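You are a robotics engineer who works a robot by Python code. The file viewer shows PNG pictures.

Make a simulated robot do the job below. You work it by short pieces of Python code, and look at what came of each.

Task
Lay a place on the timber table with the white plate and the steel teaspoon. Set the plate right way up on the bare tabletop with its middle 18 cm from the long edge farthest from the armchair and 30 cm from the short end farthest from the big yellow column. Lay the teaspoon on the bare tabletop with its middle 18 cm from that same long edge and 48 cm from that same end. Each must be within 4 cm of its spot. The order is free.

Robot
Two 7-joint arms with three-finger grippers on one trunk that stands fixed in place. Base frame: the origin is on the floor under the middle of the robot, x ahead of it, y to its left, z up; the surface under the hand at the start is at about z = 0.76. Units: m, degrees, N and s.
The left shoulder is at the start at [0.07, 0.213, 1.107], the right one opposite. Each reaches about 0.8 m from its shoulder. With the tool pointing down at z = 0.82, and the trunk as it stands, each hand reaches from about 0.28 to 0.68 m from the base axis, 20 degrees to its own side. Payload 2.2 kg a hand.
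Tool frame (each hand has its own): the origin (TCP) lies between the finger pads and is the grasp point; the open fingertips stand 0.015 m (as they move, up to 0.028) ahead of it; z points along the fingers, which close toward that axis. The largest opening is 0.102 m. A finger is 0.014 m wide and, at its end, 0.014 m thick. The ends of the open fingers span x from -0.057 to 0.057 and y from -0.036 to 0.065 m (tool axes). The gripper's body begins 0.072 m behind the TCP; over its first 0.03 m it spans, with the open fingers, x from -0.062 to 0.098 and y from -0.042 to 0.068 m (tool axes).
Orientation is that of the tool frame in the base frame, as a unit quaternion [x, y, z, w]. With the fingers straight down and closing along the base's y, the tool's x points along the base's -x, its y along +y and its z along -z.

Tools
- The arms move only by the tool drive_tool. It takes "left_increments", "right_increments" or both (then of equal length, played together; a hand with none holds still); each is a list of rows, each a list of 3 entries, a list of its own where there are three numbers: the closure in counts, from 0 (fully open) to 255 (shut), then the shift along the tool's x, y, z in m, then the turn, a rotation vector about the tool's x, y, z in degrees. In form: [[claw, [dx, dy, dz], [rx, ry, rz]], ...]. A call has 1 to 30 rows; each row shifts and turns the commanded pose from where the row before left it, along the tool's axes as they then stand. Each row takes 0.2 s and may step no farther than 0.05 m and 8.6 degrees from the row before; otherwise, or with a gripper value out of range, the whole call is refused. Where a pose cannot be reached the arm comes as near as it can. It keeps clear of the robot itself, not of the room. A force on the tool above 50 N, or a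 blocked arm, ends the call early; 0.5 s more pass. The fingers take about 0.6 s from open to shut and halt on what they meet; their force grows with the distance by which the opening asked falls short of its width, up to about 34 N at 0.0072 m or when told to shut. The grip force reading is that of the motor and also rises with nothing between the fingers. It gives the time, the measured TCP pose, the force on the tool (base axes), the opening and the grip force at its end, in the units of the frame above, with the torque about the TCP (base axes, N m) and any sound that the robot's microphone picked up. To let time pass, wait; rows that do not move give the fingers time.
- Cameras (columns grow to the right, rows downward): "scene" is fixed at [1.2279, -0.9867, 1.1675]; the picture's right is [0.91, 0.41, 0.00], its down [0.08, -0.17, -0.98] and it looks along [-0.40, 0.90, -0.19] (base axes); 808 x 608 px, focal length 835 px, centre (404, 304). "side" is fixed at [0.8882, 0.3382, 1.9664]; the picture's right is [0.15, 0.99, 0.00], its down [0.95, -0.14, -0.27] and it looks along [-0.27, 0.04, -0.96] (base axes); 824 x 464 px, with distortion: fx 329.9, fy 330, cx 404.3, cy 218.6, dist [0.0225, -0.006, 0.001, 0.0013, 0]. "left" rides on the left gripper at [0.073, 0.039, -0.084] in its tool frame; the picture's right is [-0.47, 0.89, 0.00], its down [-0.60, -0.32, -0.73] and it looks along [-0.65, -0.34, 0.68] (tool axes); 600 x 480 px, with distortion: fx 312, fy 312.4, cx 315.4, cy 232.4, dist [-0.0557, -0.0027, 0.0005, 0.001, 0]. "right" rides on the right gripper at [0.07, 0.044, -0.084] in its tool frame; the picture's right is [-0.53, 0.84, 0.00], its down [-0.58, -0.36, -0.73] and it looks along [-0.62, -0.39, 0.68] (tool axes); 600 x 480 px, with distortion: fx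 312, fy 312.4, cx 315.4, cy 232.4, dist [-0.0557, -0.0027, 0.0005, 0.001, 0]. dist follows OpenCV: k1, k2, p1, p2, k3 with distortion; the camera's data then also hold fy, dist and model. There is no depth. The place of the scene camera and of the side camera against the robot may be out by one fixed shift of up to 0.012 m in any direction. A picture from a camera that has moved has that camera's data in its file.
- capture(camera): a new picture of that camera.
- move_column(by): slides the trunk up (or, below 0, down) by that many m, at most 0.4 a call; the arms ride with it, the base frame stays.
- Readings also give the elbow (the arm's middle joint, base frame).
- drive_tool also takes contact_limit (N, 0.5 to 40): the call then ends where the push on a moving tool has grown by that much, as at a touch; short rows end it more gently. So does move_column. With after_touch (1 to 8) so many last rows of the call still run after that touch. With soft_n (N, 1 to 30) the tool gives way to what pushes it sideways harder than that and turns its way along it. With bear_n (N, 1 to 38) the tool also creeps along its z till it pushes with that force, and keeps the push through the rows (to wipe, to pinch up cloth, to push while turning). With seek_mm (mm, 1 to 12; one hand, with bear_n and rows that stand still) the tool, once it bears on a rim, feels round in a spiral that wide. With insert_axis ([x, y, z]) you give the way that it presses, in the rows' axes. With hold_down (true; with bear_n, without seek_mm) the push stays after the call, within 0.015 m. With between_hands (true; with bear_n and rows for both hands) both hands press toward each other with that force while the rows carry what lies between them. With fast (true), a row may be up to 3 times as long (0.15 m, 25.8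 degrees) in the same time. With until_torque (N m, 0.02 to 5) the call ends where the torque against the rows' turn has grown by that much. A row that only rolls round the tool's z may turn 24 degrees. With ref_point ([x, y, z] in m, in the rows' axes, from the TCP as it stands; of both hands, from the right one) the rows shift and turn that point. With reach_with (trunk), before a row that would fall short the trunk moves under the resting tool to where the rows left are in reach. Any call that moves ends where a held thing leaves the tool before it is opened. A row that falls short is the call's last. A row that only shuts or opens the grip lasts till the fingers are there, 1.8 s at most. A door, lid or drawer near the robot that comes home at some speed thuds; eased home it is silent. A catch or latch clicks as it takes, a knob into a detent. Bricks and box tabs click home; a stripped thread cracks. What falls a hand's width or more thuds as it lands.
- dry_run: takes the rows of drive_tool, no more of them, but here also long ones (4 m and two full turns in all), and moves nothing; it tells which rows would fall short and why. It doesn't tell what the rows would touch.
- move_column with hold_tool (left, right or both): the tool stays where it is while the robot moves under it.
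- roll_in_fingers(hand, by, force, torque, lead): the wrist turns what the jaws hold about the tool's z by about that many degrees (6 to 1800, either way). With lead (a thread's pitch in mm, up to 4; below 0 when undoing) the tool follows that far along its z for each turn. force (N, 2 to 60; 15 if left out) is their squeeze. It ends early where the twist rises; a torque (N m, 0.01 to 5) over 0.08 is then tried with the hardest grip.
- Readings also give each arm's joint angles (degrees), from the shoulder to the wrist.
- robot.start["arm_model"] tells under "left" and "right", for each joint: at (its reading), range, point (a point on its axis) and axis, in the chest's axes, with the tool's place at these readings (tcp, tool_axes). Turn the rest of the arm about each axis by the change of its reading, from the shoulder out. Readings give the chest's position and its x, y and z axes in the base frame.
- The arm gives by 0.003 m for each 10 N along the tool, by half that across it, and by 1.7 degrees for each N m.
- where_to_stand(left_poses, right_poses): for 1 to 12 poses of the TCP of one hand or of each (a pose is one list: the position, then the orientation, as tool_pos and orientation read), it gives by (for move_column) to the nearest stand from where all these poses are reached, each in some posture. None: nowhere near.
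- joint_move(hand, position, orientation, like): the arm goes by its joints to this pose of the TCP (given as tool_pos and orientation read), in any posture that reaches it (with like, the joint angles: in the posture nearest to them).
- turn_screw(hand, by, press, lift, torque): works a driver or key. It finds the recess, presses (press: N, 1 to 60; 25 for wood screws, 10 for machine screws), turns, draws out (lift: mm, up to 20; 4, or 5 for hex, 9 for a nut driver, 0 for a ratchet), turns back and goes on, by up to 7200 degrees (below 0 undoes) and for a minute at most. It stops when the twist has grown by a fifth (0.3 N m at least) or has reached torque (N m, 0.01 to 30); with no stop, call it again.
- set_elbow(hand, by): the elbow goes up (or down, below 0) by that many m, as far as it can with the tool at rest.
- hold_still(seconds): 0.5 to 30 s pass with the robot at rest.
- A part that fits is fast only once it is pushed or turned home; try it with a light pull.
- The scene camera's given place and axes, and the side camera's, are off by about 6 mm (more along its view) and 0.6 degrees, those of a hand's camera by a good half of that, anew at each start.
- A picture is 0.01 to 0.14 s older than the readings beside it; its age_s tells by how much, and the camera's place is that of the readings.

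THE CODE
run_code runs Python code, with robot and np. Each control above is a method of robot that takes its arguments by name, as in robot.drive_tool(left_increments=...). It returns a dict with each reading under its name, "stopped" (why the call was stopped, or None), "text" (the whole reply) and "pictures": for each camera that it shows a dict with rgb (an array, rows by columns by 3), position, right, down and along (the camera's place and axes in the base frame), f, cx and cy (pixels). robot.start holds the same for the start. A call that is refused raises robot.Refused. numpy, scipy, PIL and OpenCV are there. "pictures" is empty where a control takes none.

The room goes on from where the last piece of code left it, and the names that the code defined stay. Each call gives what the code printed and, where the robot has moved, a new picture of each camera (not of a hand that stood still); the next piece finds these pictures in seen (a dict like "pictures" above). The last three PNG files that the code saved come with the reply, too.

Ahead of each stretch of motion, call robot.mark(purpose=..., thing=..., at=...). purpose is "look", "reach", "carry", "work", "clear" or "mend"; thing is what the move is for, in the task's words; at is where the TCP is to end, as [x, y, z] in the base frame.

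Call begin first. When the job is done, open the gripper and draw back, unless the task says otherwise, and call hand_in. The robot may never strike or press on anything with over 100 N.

Request:
begin()

```text
The code runs in /workdir/runs/start0.
t: 0.0
left_tool_pos: [0.3039, 0.3187, 1.0827]
left_orientation: [-0.001, 1.0, 0.0, 0.0]
left_ft_force: [-0.8, -0.5, 0.4]
left_torque: [0.04, 0.01, 0.03]
left_finger_gap: 0.1001
left_gripper_force: 0.1
left_joint angles: [8.9, 118.7, 17.2, 125.1, 128.4, -93.2, 38.5]
left_elbow: [0.074, 0.4805, 1.2618]
right_tool_pos: [0.4114, 0.0512, 1.0993]
right_orientation: [-0.001, 1.0, 0.0, 0.0]
right_ft_force: [-0.1, -0.7, 0.3]
right_torque: [0.02, 0.03, 0.01]
right_finger_gap: 0.0991
right_gripper_force: 0.1
right_joint angles: [104.6, 2.1, -67.7, 81.5, -77.7, 114.1, -95.1]
right_elbow: [0.3613, -0.1977, 1.1943]
trunk travel left (down, up): [-0.645, 0.295]
chest position: [0.0014, -0.0002, 1.1071]
chest axes: [[1.0, 0.0004, 0.0], [-0.0004, 1.0, 0.0], [0.0, 0.0, 1.0]]
at 0 s; pictures: scene, right, left, side
```

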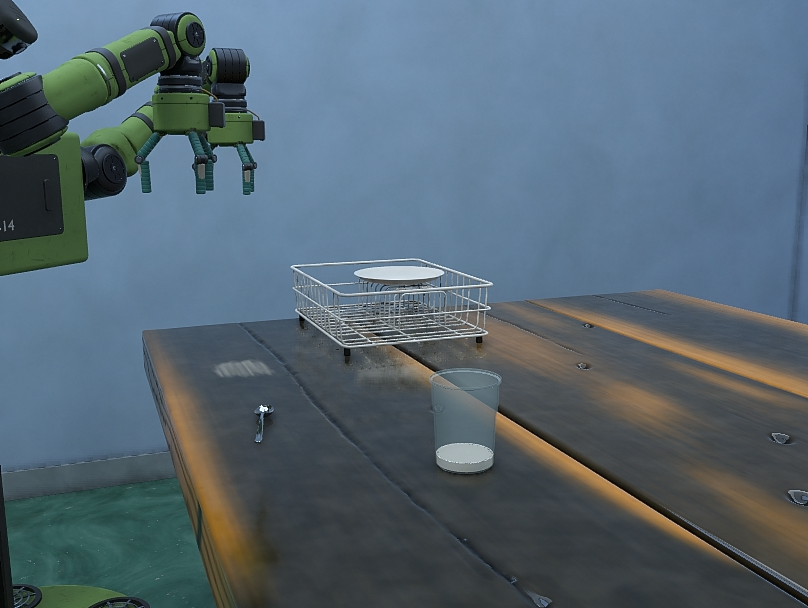

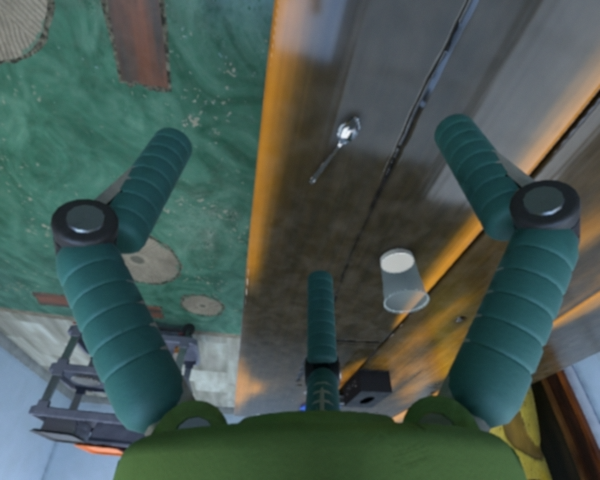

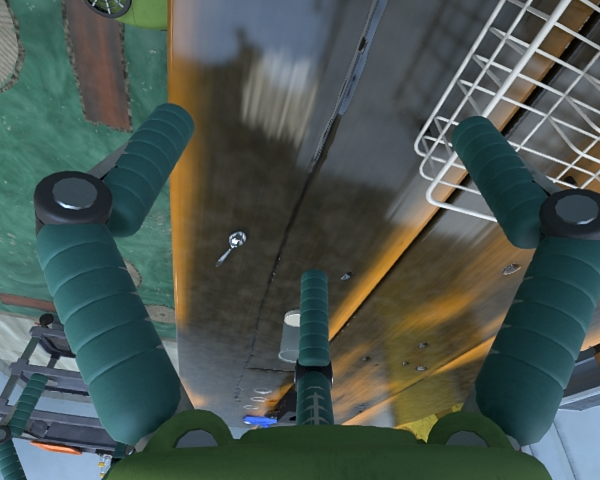

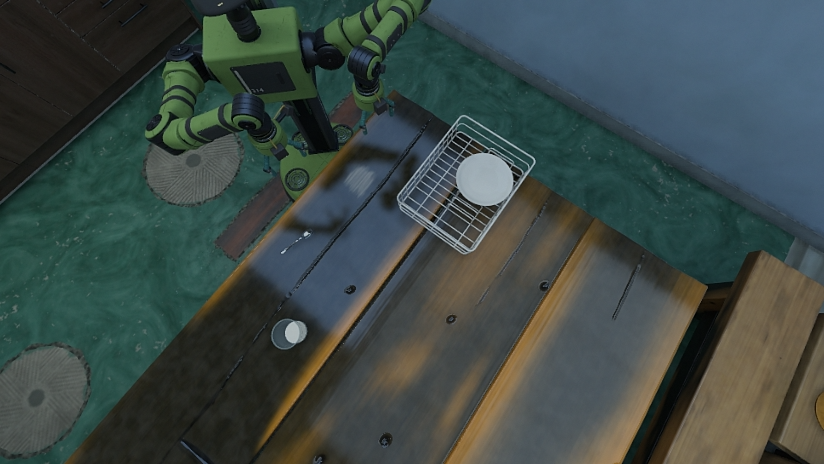

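```python
from PIL import Image
import cv2
S=robot.start
print(S.keys())
P=S['pictures']
for k,v in P.items():
    print(k,{a:(b if a!='rgb' else b.shape) for a,b in v.items()})
print(S['arm_model'])
def crop(p,box,scale,name):
    im=Image.fromarray(p['rgb']).crop(box)
    im=im.resize((int(im.width*scale),int(im.height*scale)),Image.BICUBIC); im.save(name)
crop(P['scene'],(270,230,520,380),5,'a.png')
crop(P['side'],(370,90,570,270),5,'b.png')
crop(P['side'],(0,0,824,464),2,'c.png')
```

```text
dict_keys(['stopped', 'text', 't', 'left_tool_pos', 'left_orientation', 'left_ft_force', 'left_torque', 'left_finger_gap', 'left_gripper_force', 'left_joint angles', 'left_elbow', 'right_tool_pos', 'right_orientation', 'right_ft_force', 'right_torque', 'right_finger_gap', 'right_gripper_force', 'right_joint angles', 'right_elbow', 'trunk travel left (down, up)', 'chest position', 'chest axes', 'pictures', 'arm_model'])
scene {'position': array([ 1.2279, -0.9867,  1.1675]), 'right': array([0.9126, 0.4088, 0.    ]), 'down': array([ 0.0759, -0.1694, -0.9826]), 'along': array([-0.4017,  0.8968, -0.1856]), 'f': 835.2, 'cx': 404.0, 'cy': 304.0, 'age_s': 0.027, 'rgb': (608, 808, 3)}
right {'position': array([0.3406, 0.0953, 1.1842]), 'right': array([ 5.336e-01,  8.457e-01, -7.000e-04]), 'down': array([ 0.5771, -0.3635,  0.7314]), 'along': array([ 0.6183, -0.3906, -0.6819]), 'f': 312.0, 'cx': 315.4, 'cy': 232.4, 'fy': 312.4, 'dist': array([-0.0557, -0.0027,  0.0005,  0.001 ,  0.    ]), 'model': 'radial', 'age_s': 0.029, 'rgb': (480, 600, 3)}
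left {'position': array([0.233 , 0.3591, 1.1664]), 'right': array([0.4643, 0.8857, 0.001 ]), 'down': array([ 0.6034, -0.3171,  0.7317]), 'along': array([ 0.6483, -0.3391, -0.6817]), 'f': 312.0, 'cx': 315.4, 'cy': 232.4, 'fy': 312.4, 'dist': array([-0.0557, -0.0027,  0.0005,  0.001 ,  0.    ]), 'model': 'radial', 'age_s': 0.047, 'rgb': (480, 600, 3)}
side {'position': array([0.8882, 0.3382, 1.9664]), 'right': array([0.1451, 0.9894, 0.    ]), 'down': array([ 0.9527, -0.1397, -0.2699]), 'along': array([-0.267 ,  0.0391, -0.9629]), 'f': 329.9, 'cx': 404.3, 'cy': 218.6, 'fy': 330.0, 'dist': array([ 0.0225, -0.006 ,  0.001 ,  0.0013,  0.    ]), 'model': 'radial', 'age_s': 0.032, 'rgb': (464, 824, 3)}
{'left': {'at': [8.87, 118.72, 17.18, 125.11, 128.42, -93.25, 38.48], 'range': [[-66.0, 170.0], [-23.0, 147.0], [-147.0, 147.0], [2.0, 144.0], [-164.0, 164.0], [-115.0, 115.0], [-172.0, 172.0]], 'point': [[0.07, 0.1462, 0.0], [0.07, 0.2133, 0.0], [0.0633, 0.2926, 0.043], [0.0736, 0.4737, 0.1548], [0.1565, 0.4367, 0.1777], [0.3046, 0.3192, 0.1884], [0.3046, 0.3192, 0.1334]], 'axis': [[0.0, -1.0, 0.0], [0.988, 0.0, 0.1542], [0.0741, -0.8769, -0.4749], [0.4211, 0.4592, -0.7822], [-0.7821, 0.6205, -0.0568], [-0.6215, -0.7834, 0.0], [-0.0001, 0.0001, 1.0]], 'slides': [False, False, False, False, False, False, False], 'tcp': [0.3046, 0.3192, -0.0251], 'tool_axes': [[-1.0, -0.001, -0.0001], [-0.001, 1.0, -0.0001], [0.0001, -0.0001, -1.0]]}, 'right': {'at': [104.6, 2.13, -67.74, 81.53, -77.75, 114.1, -95.12], 'range': [[-66.0, 170.0], [-23.0, 147.0], [-147.0, 147.0], [2.0, 144.0], [-164.0, 164.0], [-115.0, 115.0], [-172.0, 172.0]], 'point': [[0.07, -0.1462, 0.0], [0.07, -0.2133, 0.0], [0.1575, -0.2166, 0.0228], [0.3599, -0.1979, 0.0867], [0.3948, -0.1219, 0.1287], [0.4102, 0.0503, 0.2059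], [0.4102, 0.0503, 0.1509]], 'axis': [[0.0, -1.0, 0.0], [0.252, 0.0, -0.9677], [0.9671, -0.0371, 0.2518], [-0.2468, -0.3785, 0.8921], [0.0809, 0.9093, 0.4082], [-0.9961, 0.0886, -0.0001], [0.0001, -0.0001, -1.0]], 'slides': [False, False, False, False, False, False, False], 'tcp': [0.4102, 0.0503, -0.0076], 'tool_axes': [[-1.0, -0.0006, -0.0001], [-0.0006, 1.0, -0.0001], [0.0001, -0.0001, -1.0]]}}
at 0 s; pictures: a.png, b.png, c.png
```

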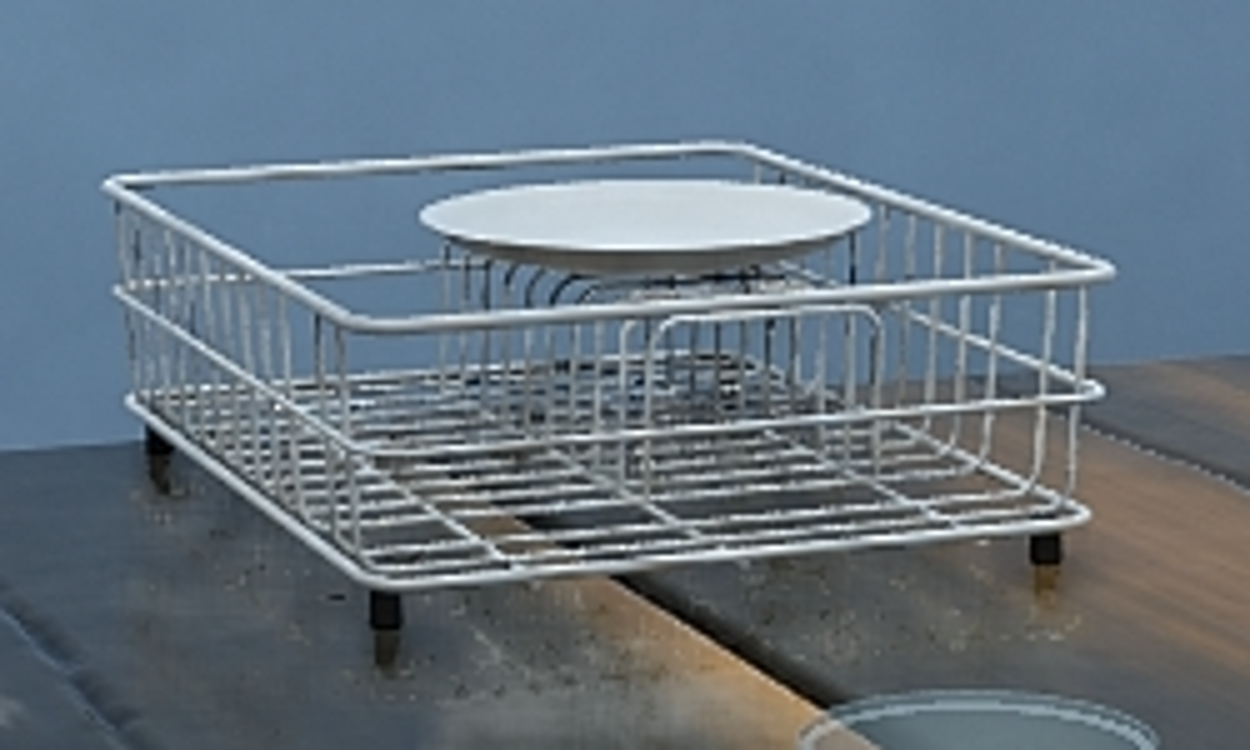

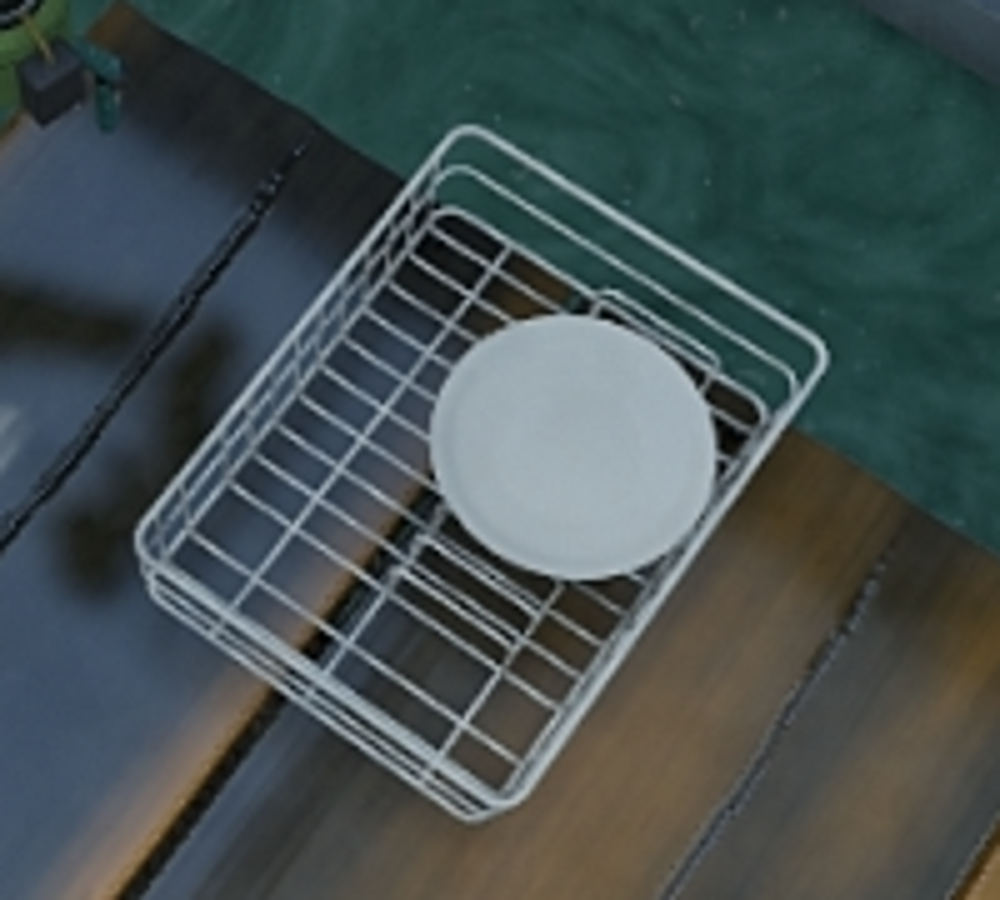

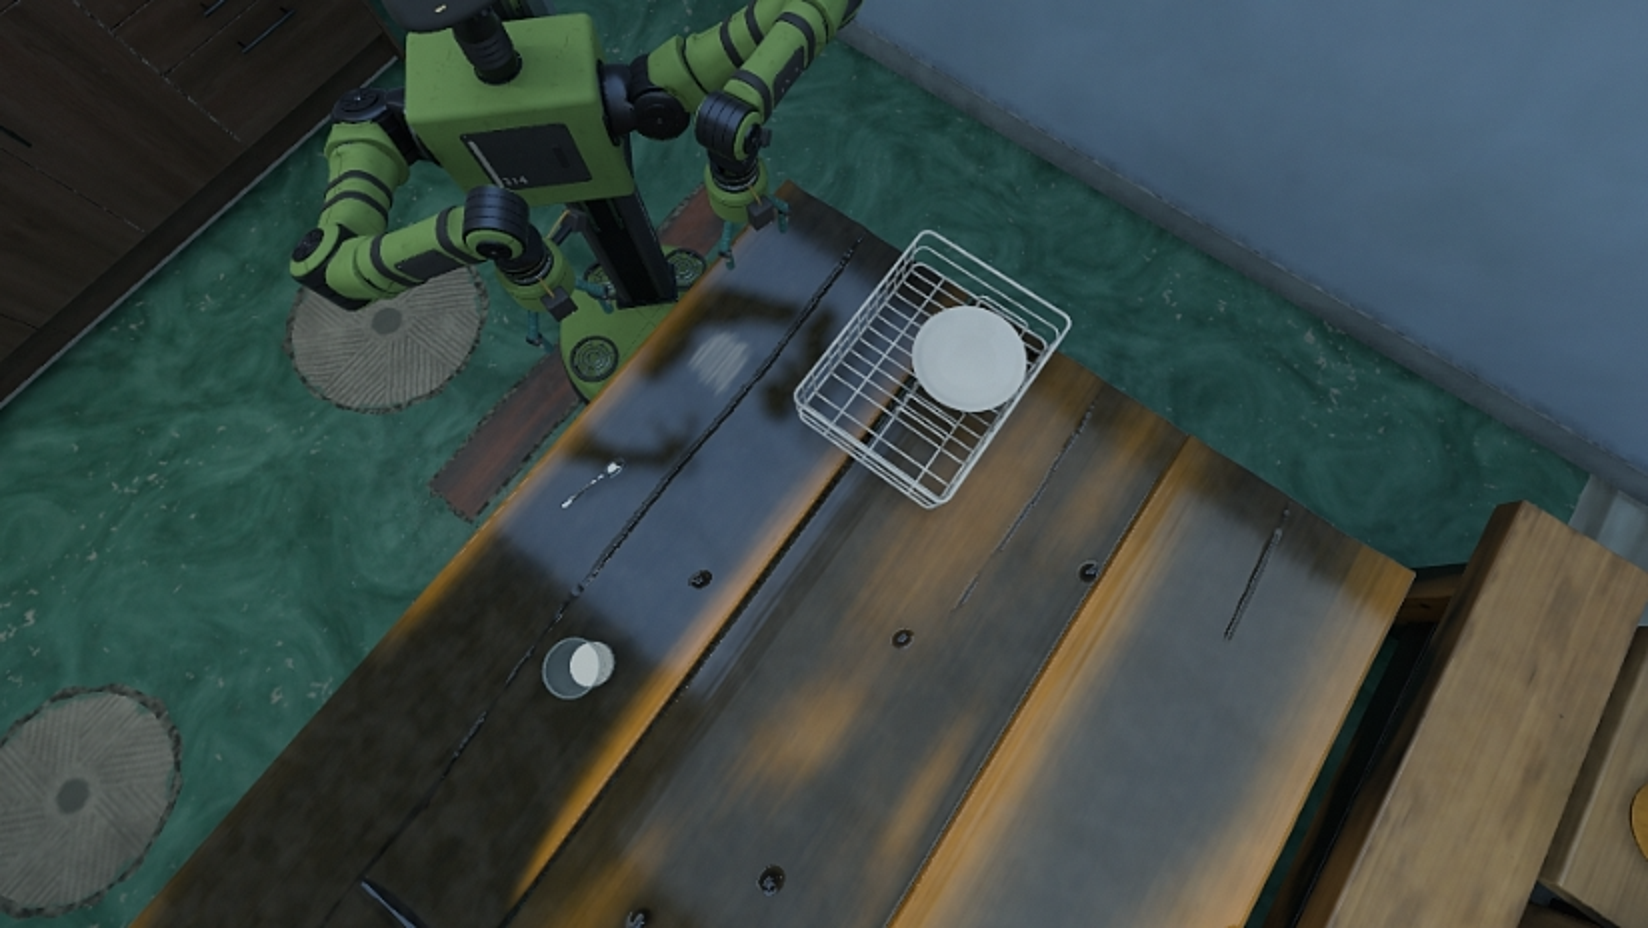

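```python
crop(P['right'],(0,240,600,480),2.7,'a.png')
crop(P['left'],(0,240,600,480),2.7,'b.png')
crop(P['scene'],(0,0,808,608),2,'c.png')
```

```text
at 0 s; pictures: a.png, b.png, c.png
```

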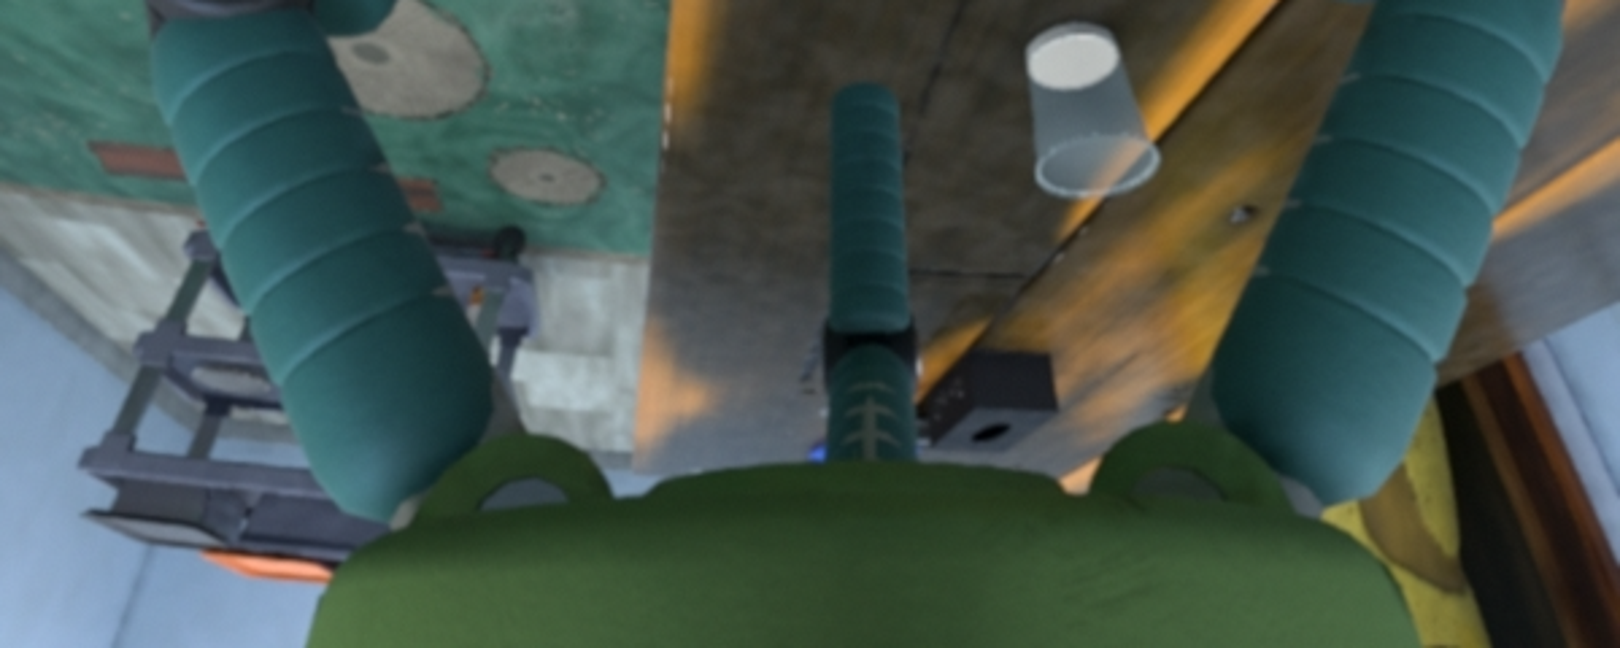

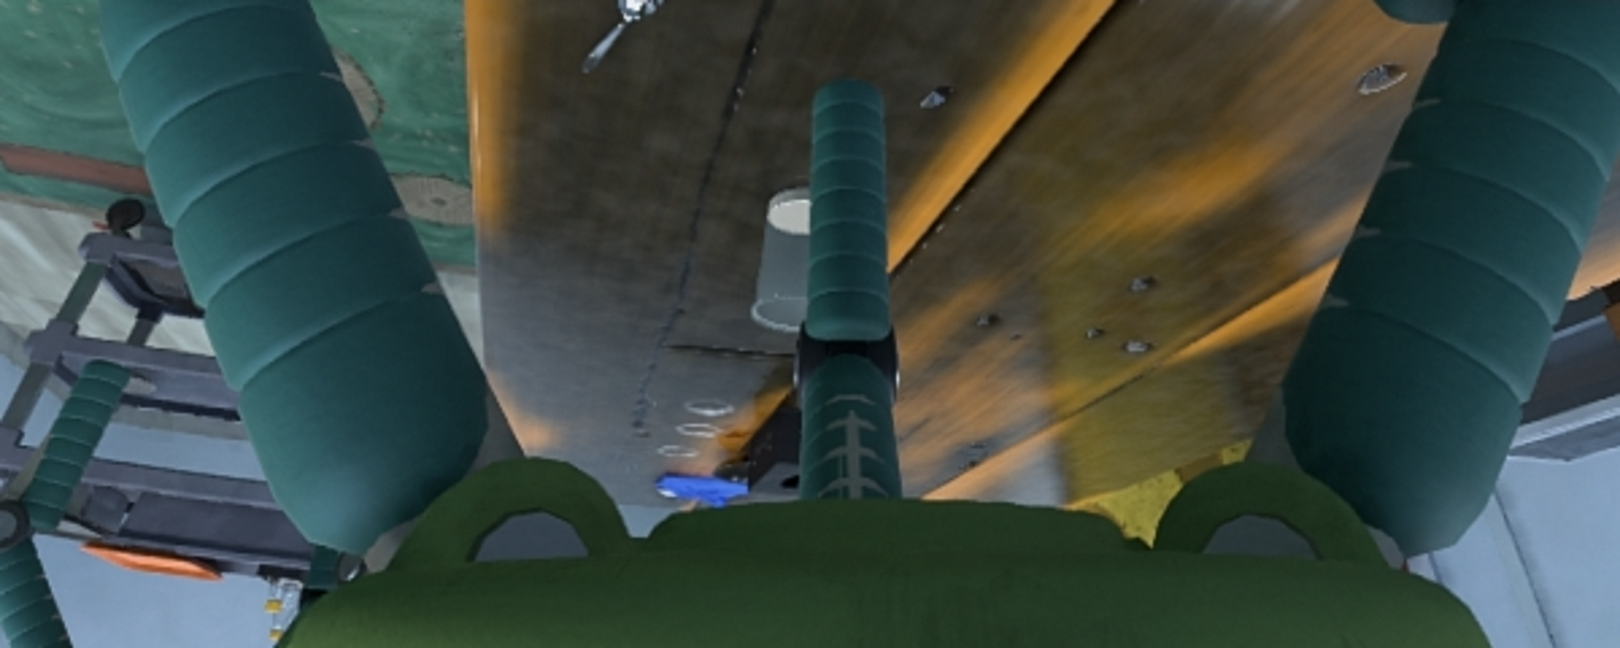

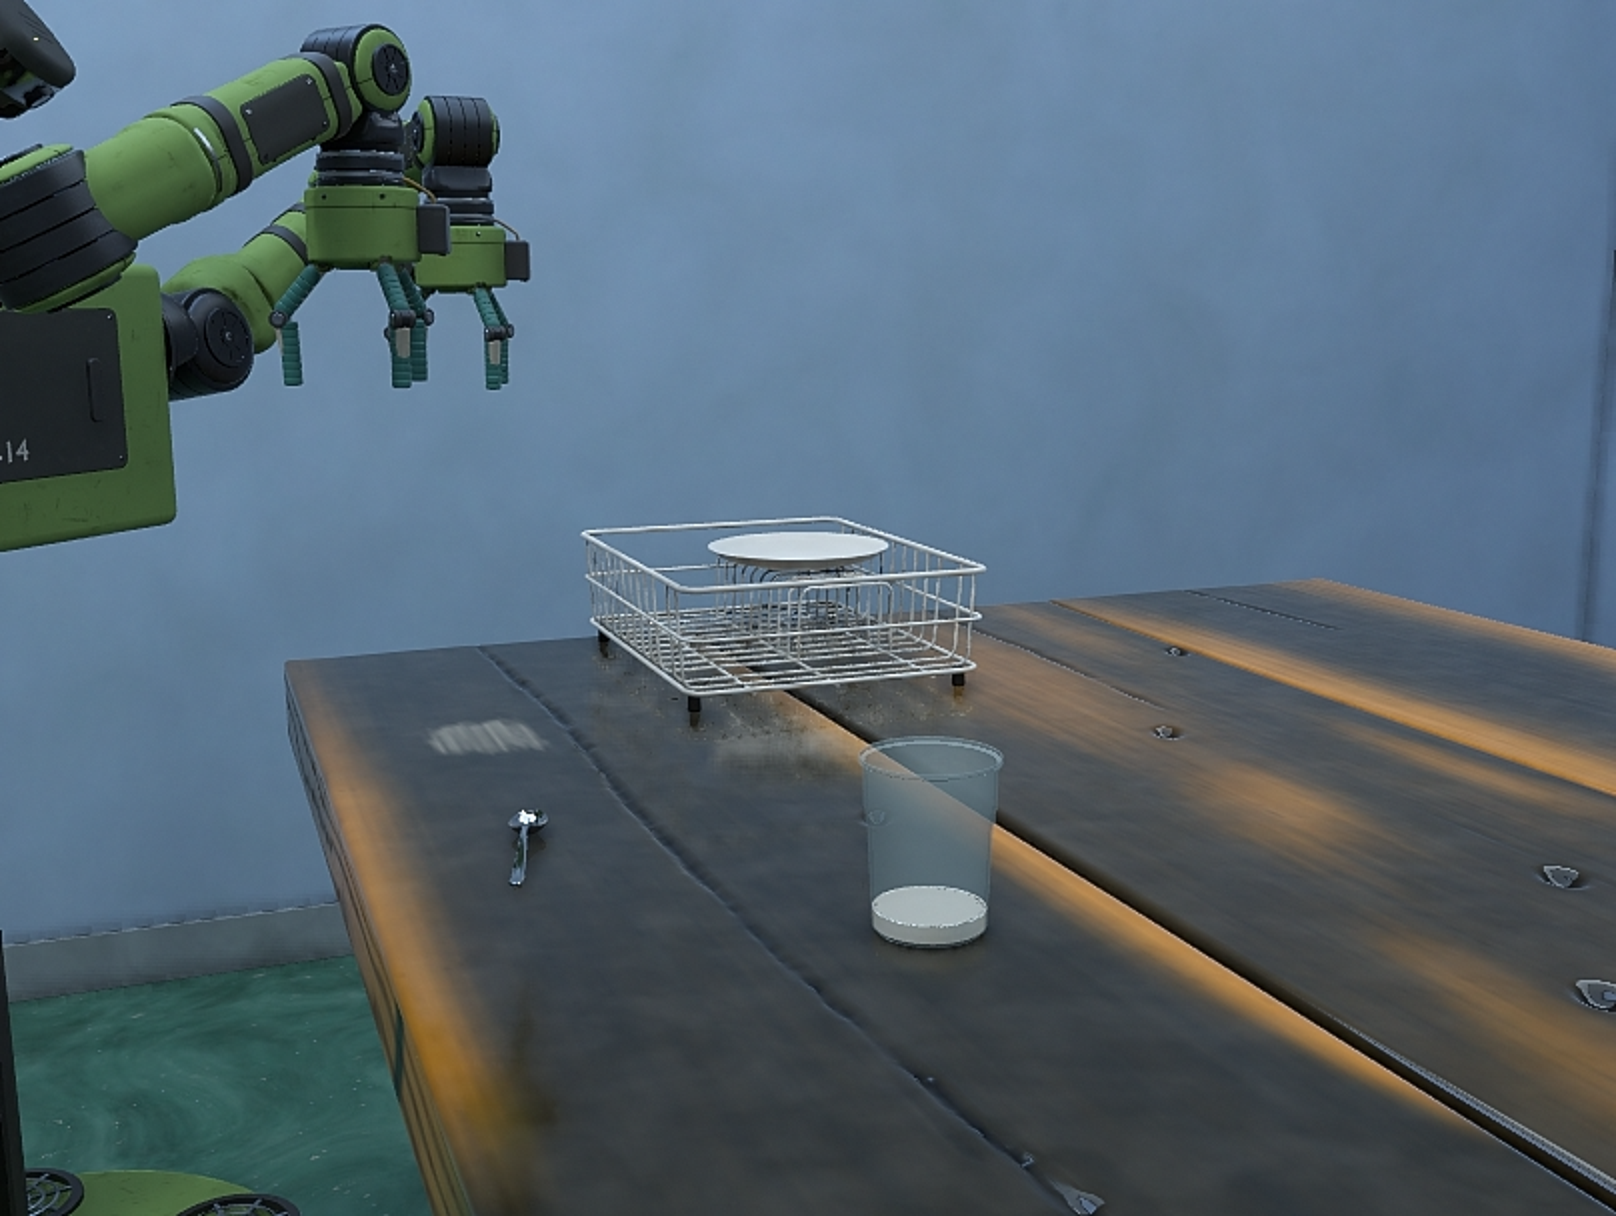

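```python
from scipy.spatial.transform import Rotation as R
from scipy.optimize import least_squares
np.set_printoptions(precision=4,suppress=True)
def KD(p):
    K=np.array([[p['f'],0,p['cx']],[0,p.get('fy',p['f']),p['cy']],[0,0,1.]])
    return K,np.array(p.get('dist',np.zeros(5)),float)
def RM(p): return np.array([p['right'],p['down'],p['along']])
def ray(p,uv):
    K,D=KD(p)
    x=cv2.undistortPoints(np.array(uv,float).reshape(-1,1,2),K,D).reshape(-1,2)
    d=np.c_[x,np.ones(len(x))]@RM(p)
    return (d/np.linalg.norm(d,axis=1,keepdims=True)).squeeze()
def onz(p,uv,z):
    d=np.atleast_2d(ray(p,uv)); o=np.array(p['position'])
    return (o+d*((z-o[2])/d[:,2])[:,None]).squeeze()
def proj(p,X):
    K,D=KD(p)
    Xc=(np.atleast_2d(X)-p['position'])@RM(p).T
    return cv2.projectPoints(Xc.reshape(-1,1,3),np.zeros(3),np.zeros(3),K,D)[0].reshape(-1,2).squeeze()
def tri(obs):
    A=np.zeros((3,3));b=np.zeros(3)
    for p,uv in obs:
        d=ray(p,uv);M=np.eye(3)-np.outer(d,d);A+=M;b+=M@p['position']
    X=np.linalg.solve(A,b)
    return X,[np.round(proj(p,X)-uv,1) for p,uv in obs]
sc,sd,L0,R0=P['scene'],P['side'],P['left'],P['right']
print('corner near',tri([(sc,(143,331)),(sd,(393.5,90))]))
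print('corner far',tri([(sc,(658,289)),(sd,(707.5,286.5))]))
print('knot',tri([(sc,(583,366)),(sd,(451,319))]))
print('knot2',tri([(sc,(588,325.5)),(sd,(544.5,286))]))
print('spoon bowl',tri([(sc,(264,410)),(sd,(307,234)),(L0,(237,239)),(R0,(348,130))]))
print('spoon end',tri([(sc,(258,442)),(sd,(282,253)),(L0,(217,266)),(R0,(311,182))]))
print('plate',tri([(sc,(399,273)),(sd,(484.7,179.3))]))
def ortho(p,z,x0,x1,y0,y1,res):
    xs=np.arange(x1,x0,-res);ys=np.arange(y1,y0,-res)
    X,Y=np.meshgrid(xs,ys,indexing='ij')
    pts=np.c_[X.ravel(),Y.ravel(),np.full(X.size,z)]
    uv=proj(p,pts).astype(np.float32)
    dep=(pts-p['position'])@p['along']; uv[dep<0.02]=-1
    return cv2.remap(p['rgb'],uv[:,0].reshape(X.shape),uv[:,1].reshape(X.shape),cv2.INTER_CUBIC)
Image.fromarray(ortho(sd,0.76,0,1.4,-0.6,1.4,0.00125)).save('a.png')
```

```text
corner near (array([-0.0219,  0.4194,  0.764 ]), [array([3.9, 1.8]), array([-1.3, -1.9])])
corner far (array([0.945 , 1.3897, 0.7796]), [array([ 3.1, -0.4]), array([-1.7, -2.3])])
knot (array([0.9297, 0.492 , 0.775 ]), [array([ 3.8, -0.1]), array([-0.8, -1.9])])
knot2 (array([0.8664, 0.8372, 0.7769]), [array([ 3.3, -0.1]), array([-1. , -1.9])])
spoon bowl (array([0.5557, 0.0189, 0.7755]), [array([4.2, 4. ]), array([-1. , -2.1]), array([-1.4,  2.1]), array([ 2.8, -0.9])])
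spoon end (array([ 0.6111, -0.0797,  0.7673]), [array([4.7, 3.8]), array([-1.4, -2.1]), array([-0.9,  1.5]), array([ 2.4, -0.7])])
plate (array([0.4802, 0.6778, 0.8905]), [array([4.1, 0.9]), array([-1.4, -2.3])])
at 0 s; pictures: a.png
```

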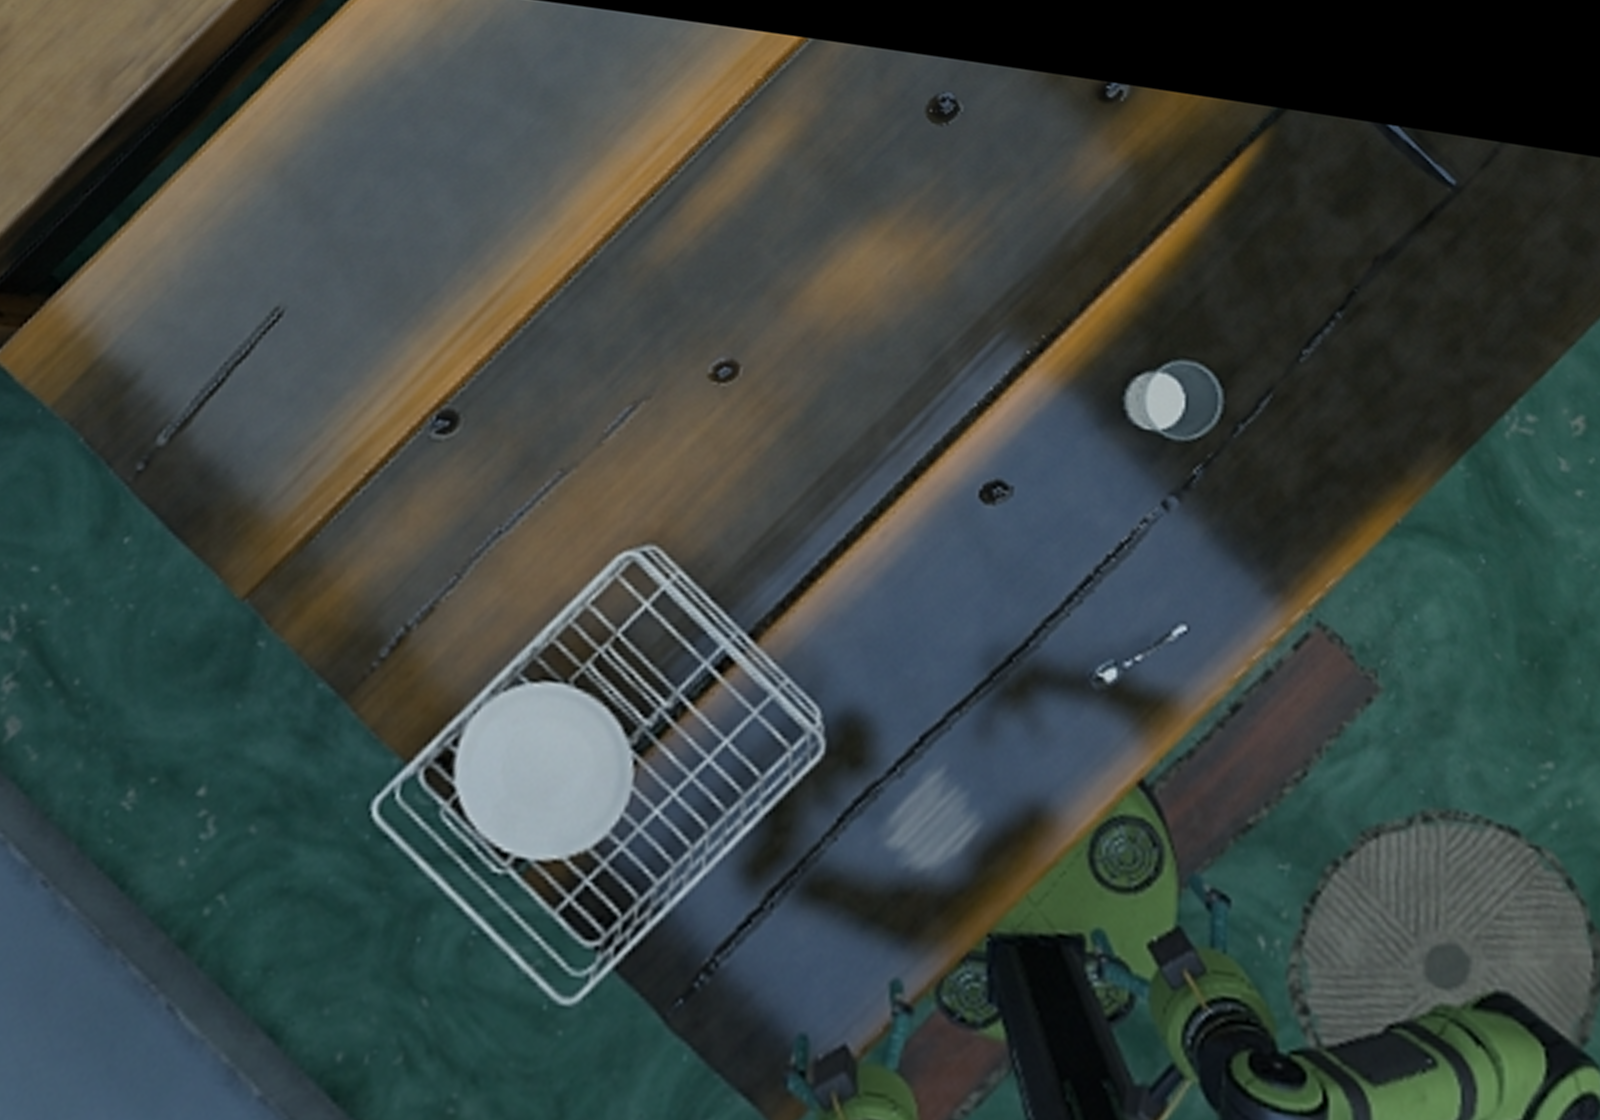

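```python
def avg(cam,n=6):
    ps=[robot.capture(camera=cam)['pictures'][cam] for _ in range(n)]
    p=dict(ps[-1]); p['rgb']=np.clip(np.mean([q['rgb'].astype(float) for q in ps],0)+.5,0,255).astype(np.uint8)
    return p
sc=avg('scene');sd=avg('side');L0=avg('left',3);R0=avg('right',3)
from PIL import ImageDraw
def crop(p,box,scale,name,pts=None,gamma=1.0,grid=10):
    a=(255*(p['rgb']/255.)**gamma).astype(np.uint8)
    im=Image.fromarray(a).crop(box)
    im=im.resize((int(im.width*scale),int(im.height*scale)),Image.BICUBIC)
    d=ImageDraw.Draw(im)
    if grid:
        for u in range((box[0]//grid+1)*grid,box[2],grid):
            x=(u-box[0]+.5)*scale; d.line([x,0,x,8],fill='yellow'); d.text((x-8,9),str(u),fill='yellow')
        for v in range((box[1]//grid+1)*grid,box[3],grid):
            y=(v-box[1]+.5)*scale; d.line([0,y,8,y],fill='yellow'); d.text((10,y-5),str(v),fill='yellow')
    if pts is not None:
        for u,v in np.atleast_2d(pts):
            x=(u-box[0]+.5)*scale;y=(v-box[1]+.5)*scale; d.ellipse([x-1.5,y-1.5,x+1.5,y+1.5],fill='red')
    im.save(name)
crop(sc,(345,255,455,305),13,'a.png')
crop(sc,(125,70,275,205),8,'b.png',gamma=.8)
crop(sd,(445,140,525,220),12,'c.png',gamma=2.5)
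```

```text
at 0 s; pictures: a.png, b.png, c.png
```

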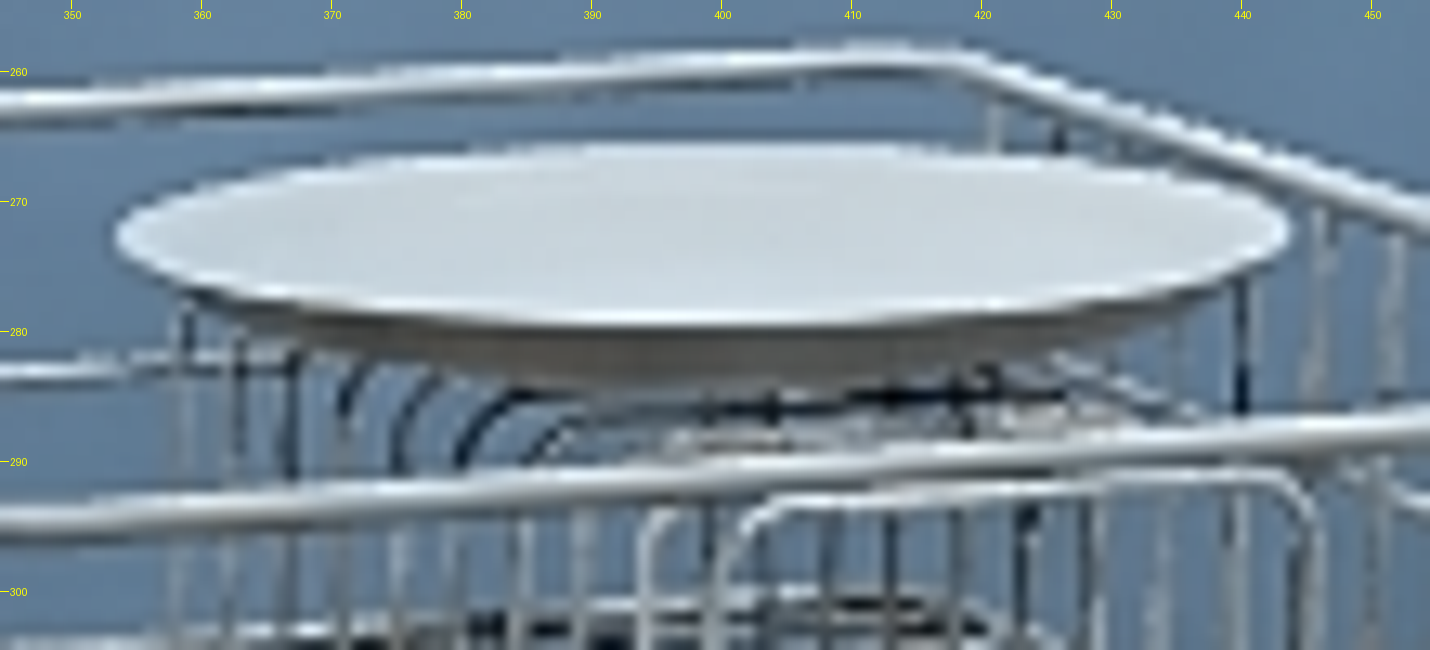

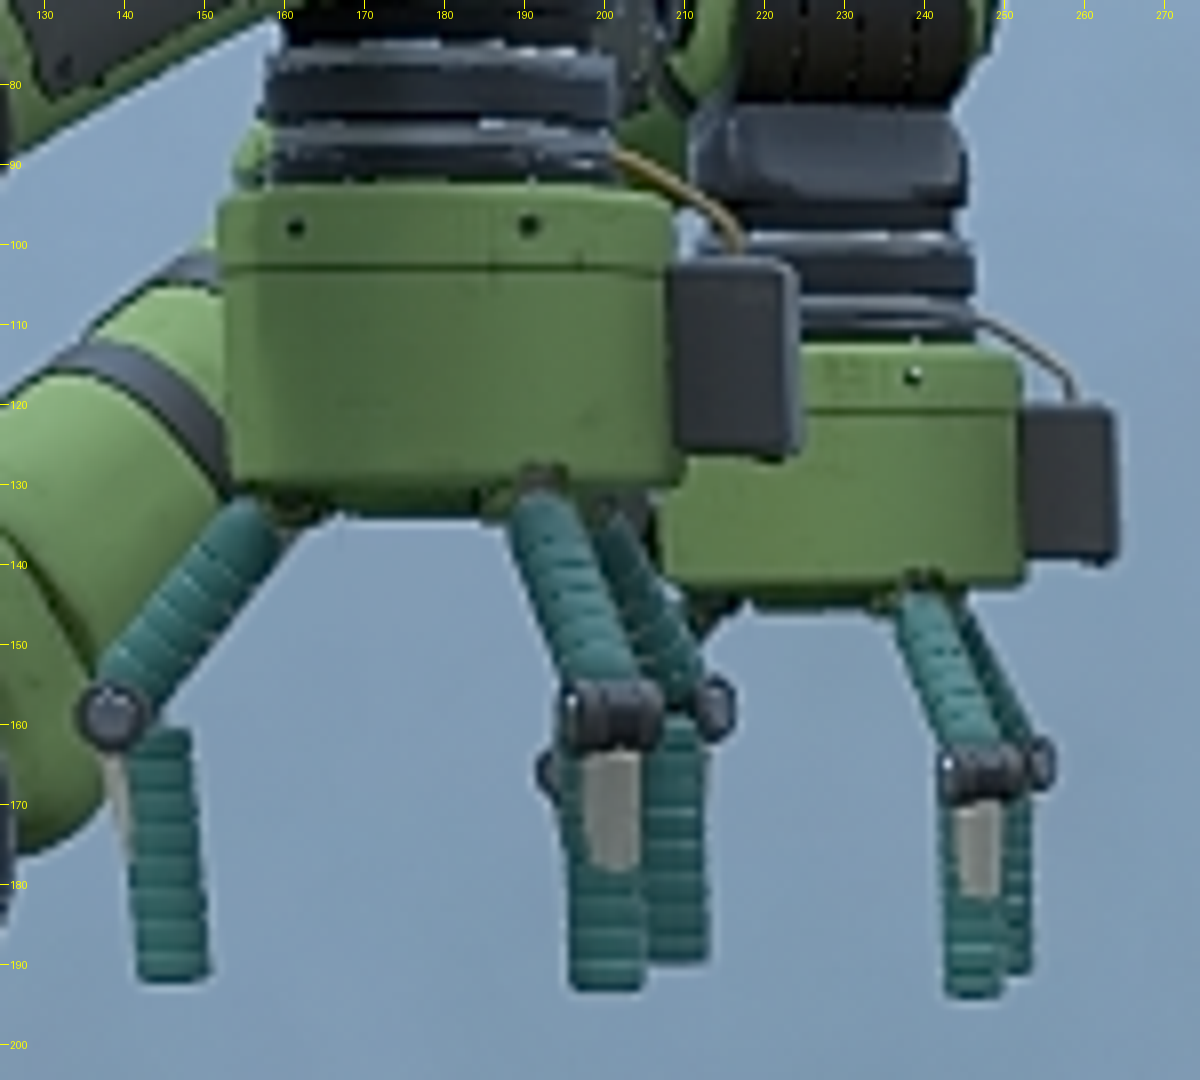

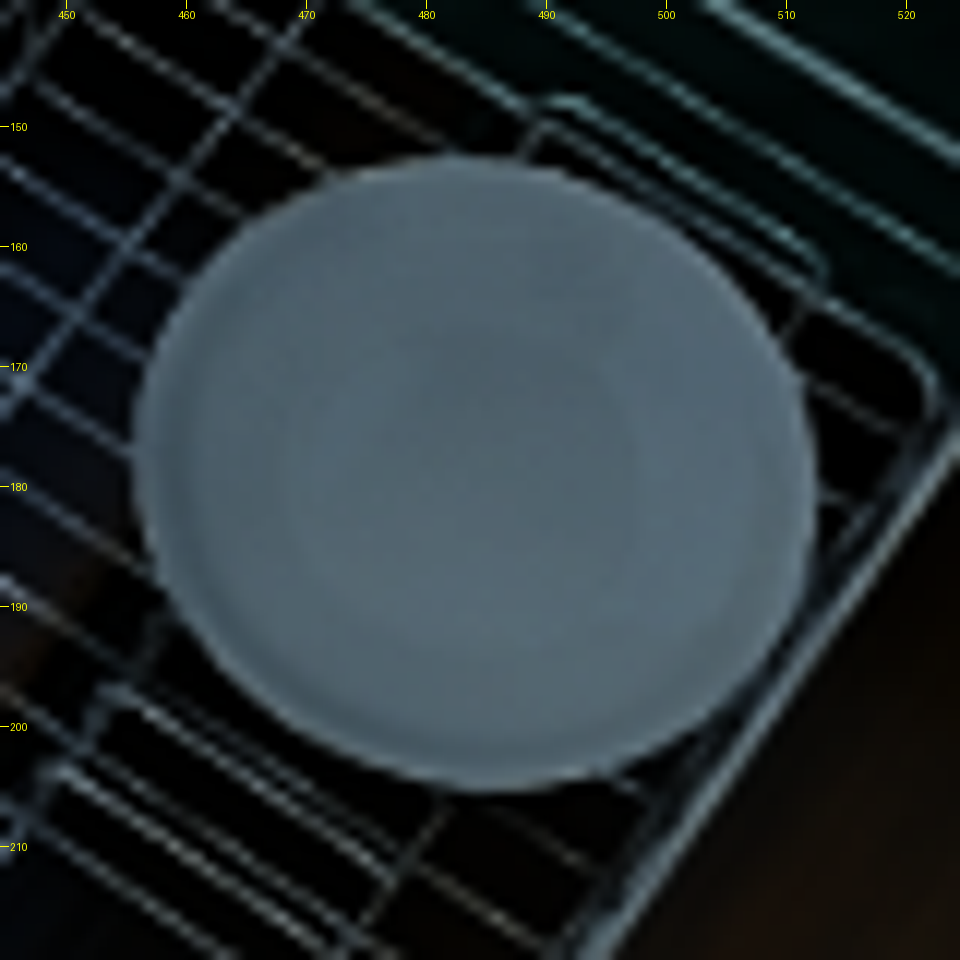

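```python
def pose(r,h):
    return np.array(r[h+'_tool_pos']),R.from_quat(r[h+'_orientation']).as_matrix()
def tips(p,Rm,gap=0.1,zt=0.015):
    rho=gap/2+0.007
    return np.array([p+Rm@np.array([rho*np.cos(a),rho*np.sin(a),zt]) for a in np.radians([90,210,330])])
TL=tips(*pose(S,'left'),0.1);TR=tips(*pose(S,'right'),0.1)
print(proj(sc,TL),proj(sc,TR));print(proj(sd,TL),proj(sd,TR));print(proj(L0,TL),proj(R0,TR),proj(L0,TR))
crop(sd,(240,60,420,270),6,'a.png',pts=np.r_[proj(sd,TL),proj(sd,TR)],gamma=.7)
crop(L0,(400,0,600,290),4.5,'b.png',gamma=.9,grid=20)
crop(sc,(280,250,500,370),7,'c.png',gamma=.9)
```

```text
[[255.5711 198.8616]
 [251.7927 202.2136]
 [207.2084 200.7908]] [[216.4355 199.5799]
 [208.7045 203.7688]
 [155.4028 201.9766]]
[[388.9374 115.4222]
 [363.3146 133.1733]
 [359.6992 105.1876]] [[303.021  155.7439]
 [274.318  175.1755]
 [272.8568 144.4998]]
[[450.9555 133.0972]
 [305.8463 273.4928]
 [166.3275 123.5725]] [[455.2218 126.2631]
 [320.709  273.8328]
 [176.204  136.8372]] [[151.2826 382.2906]
 [134.644  406.0484]
 [ 42.6091 375.5625]]
at 0 s; pictures: a.png, b.png, c.png
```

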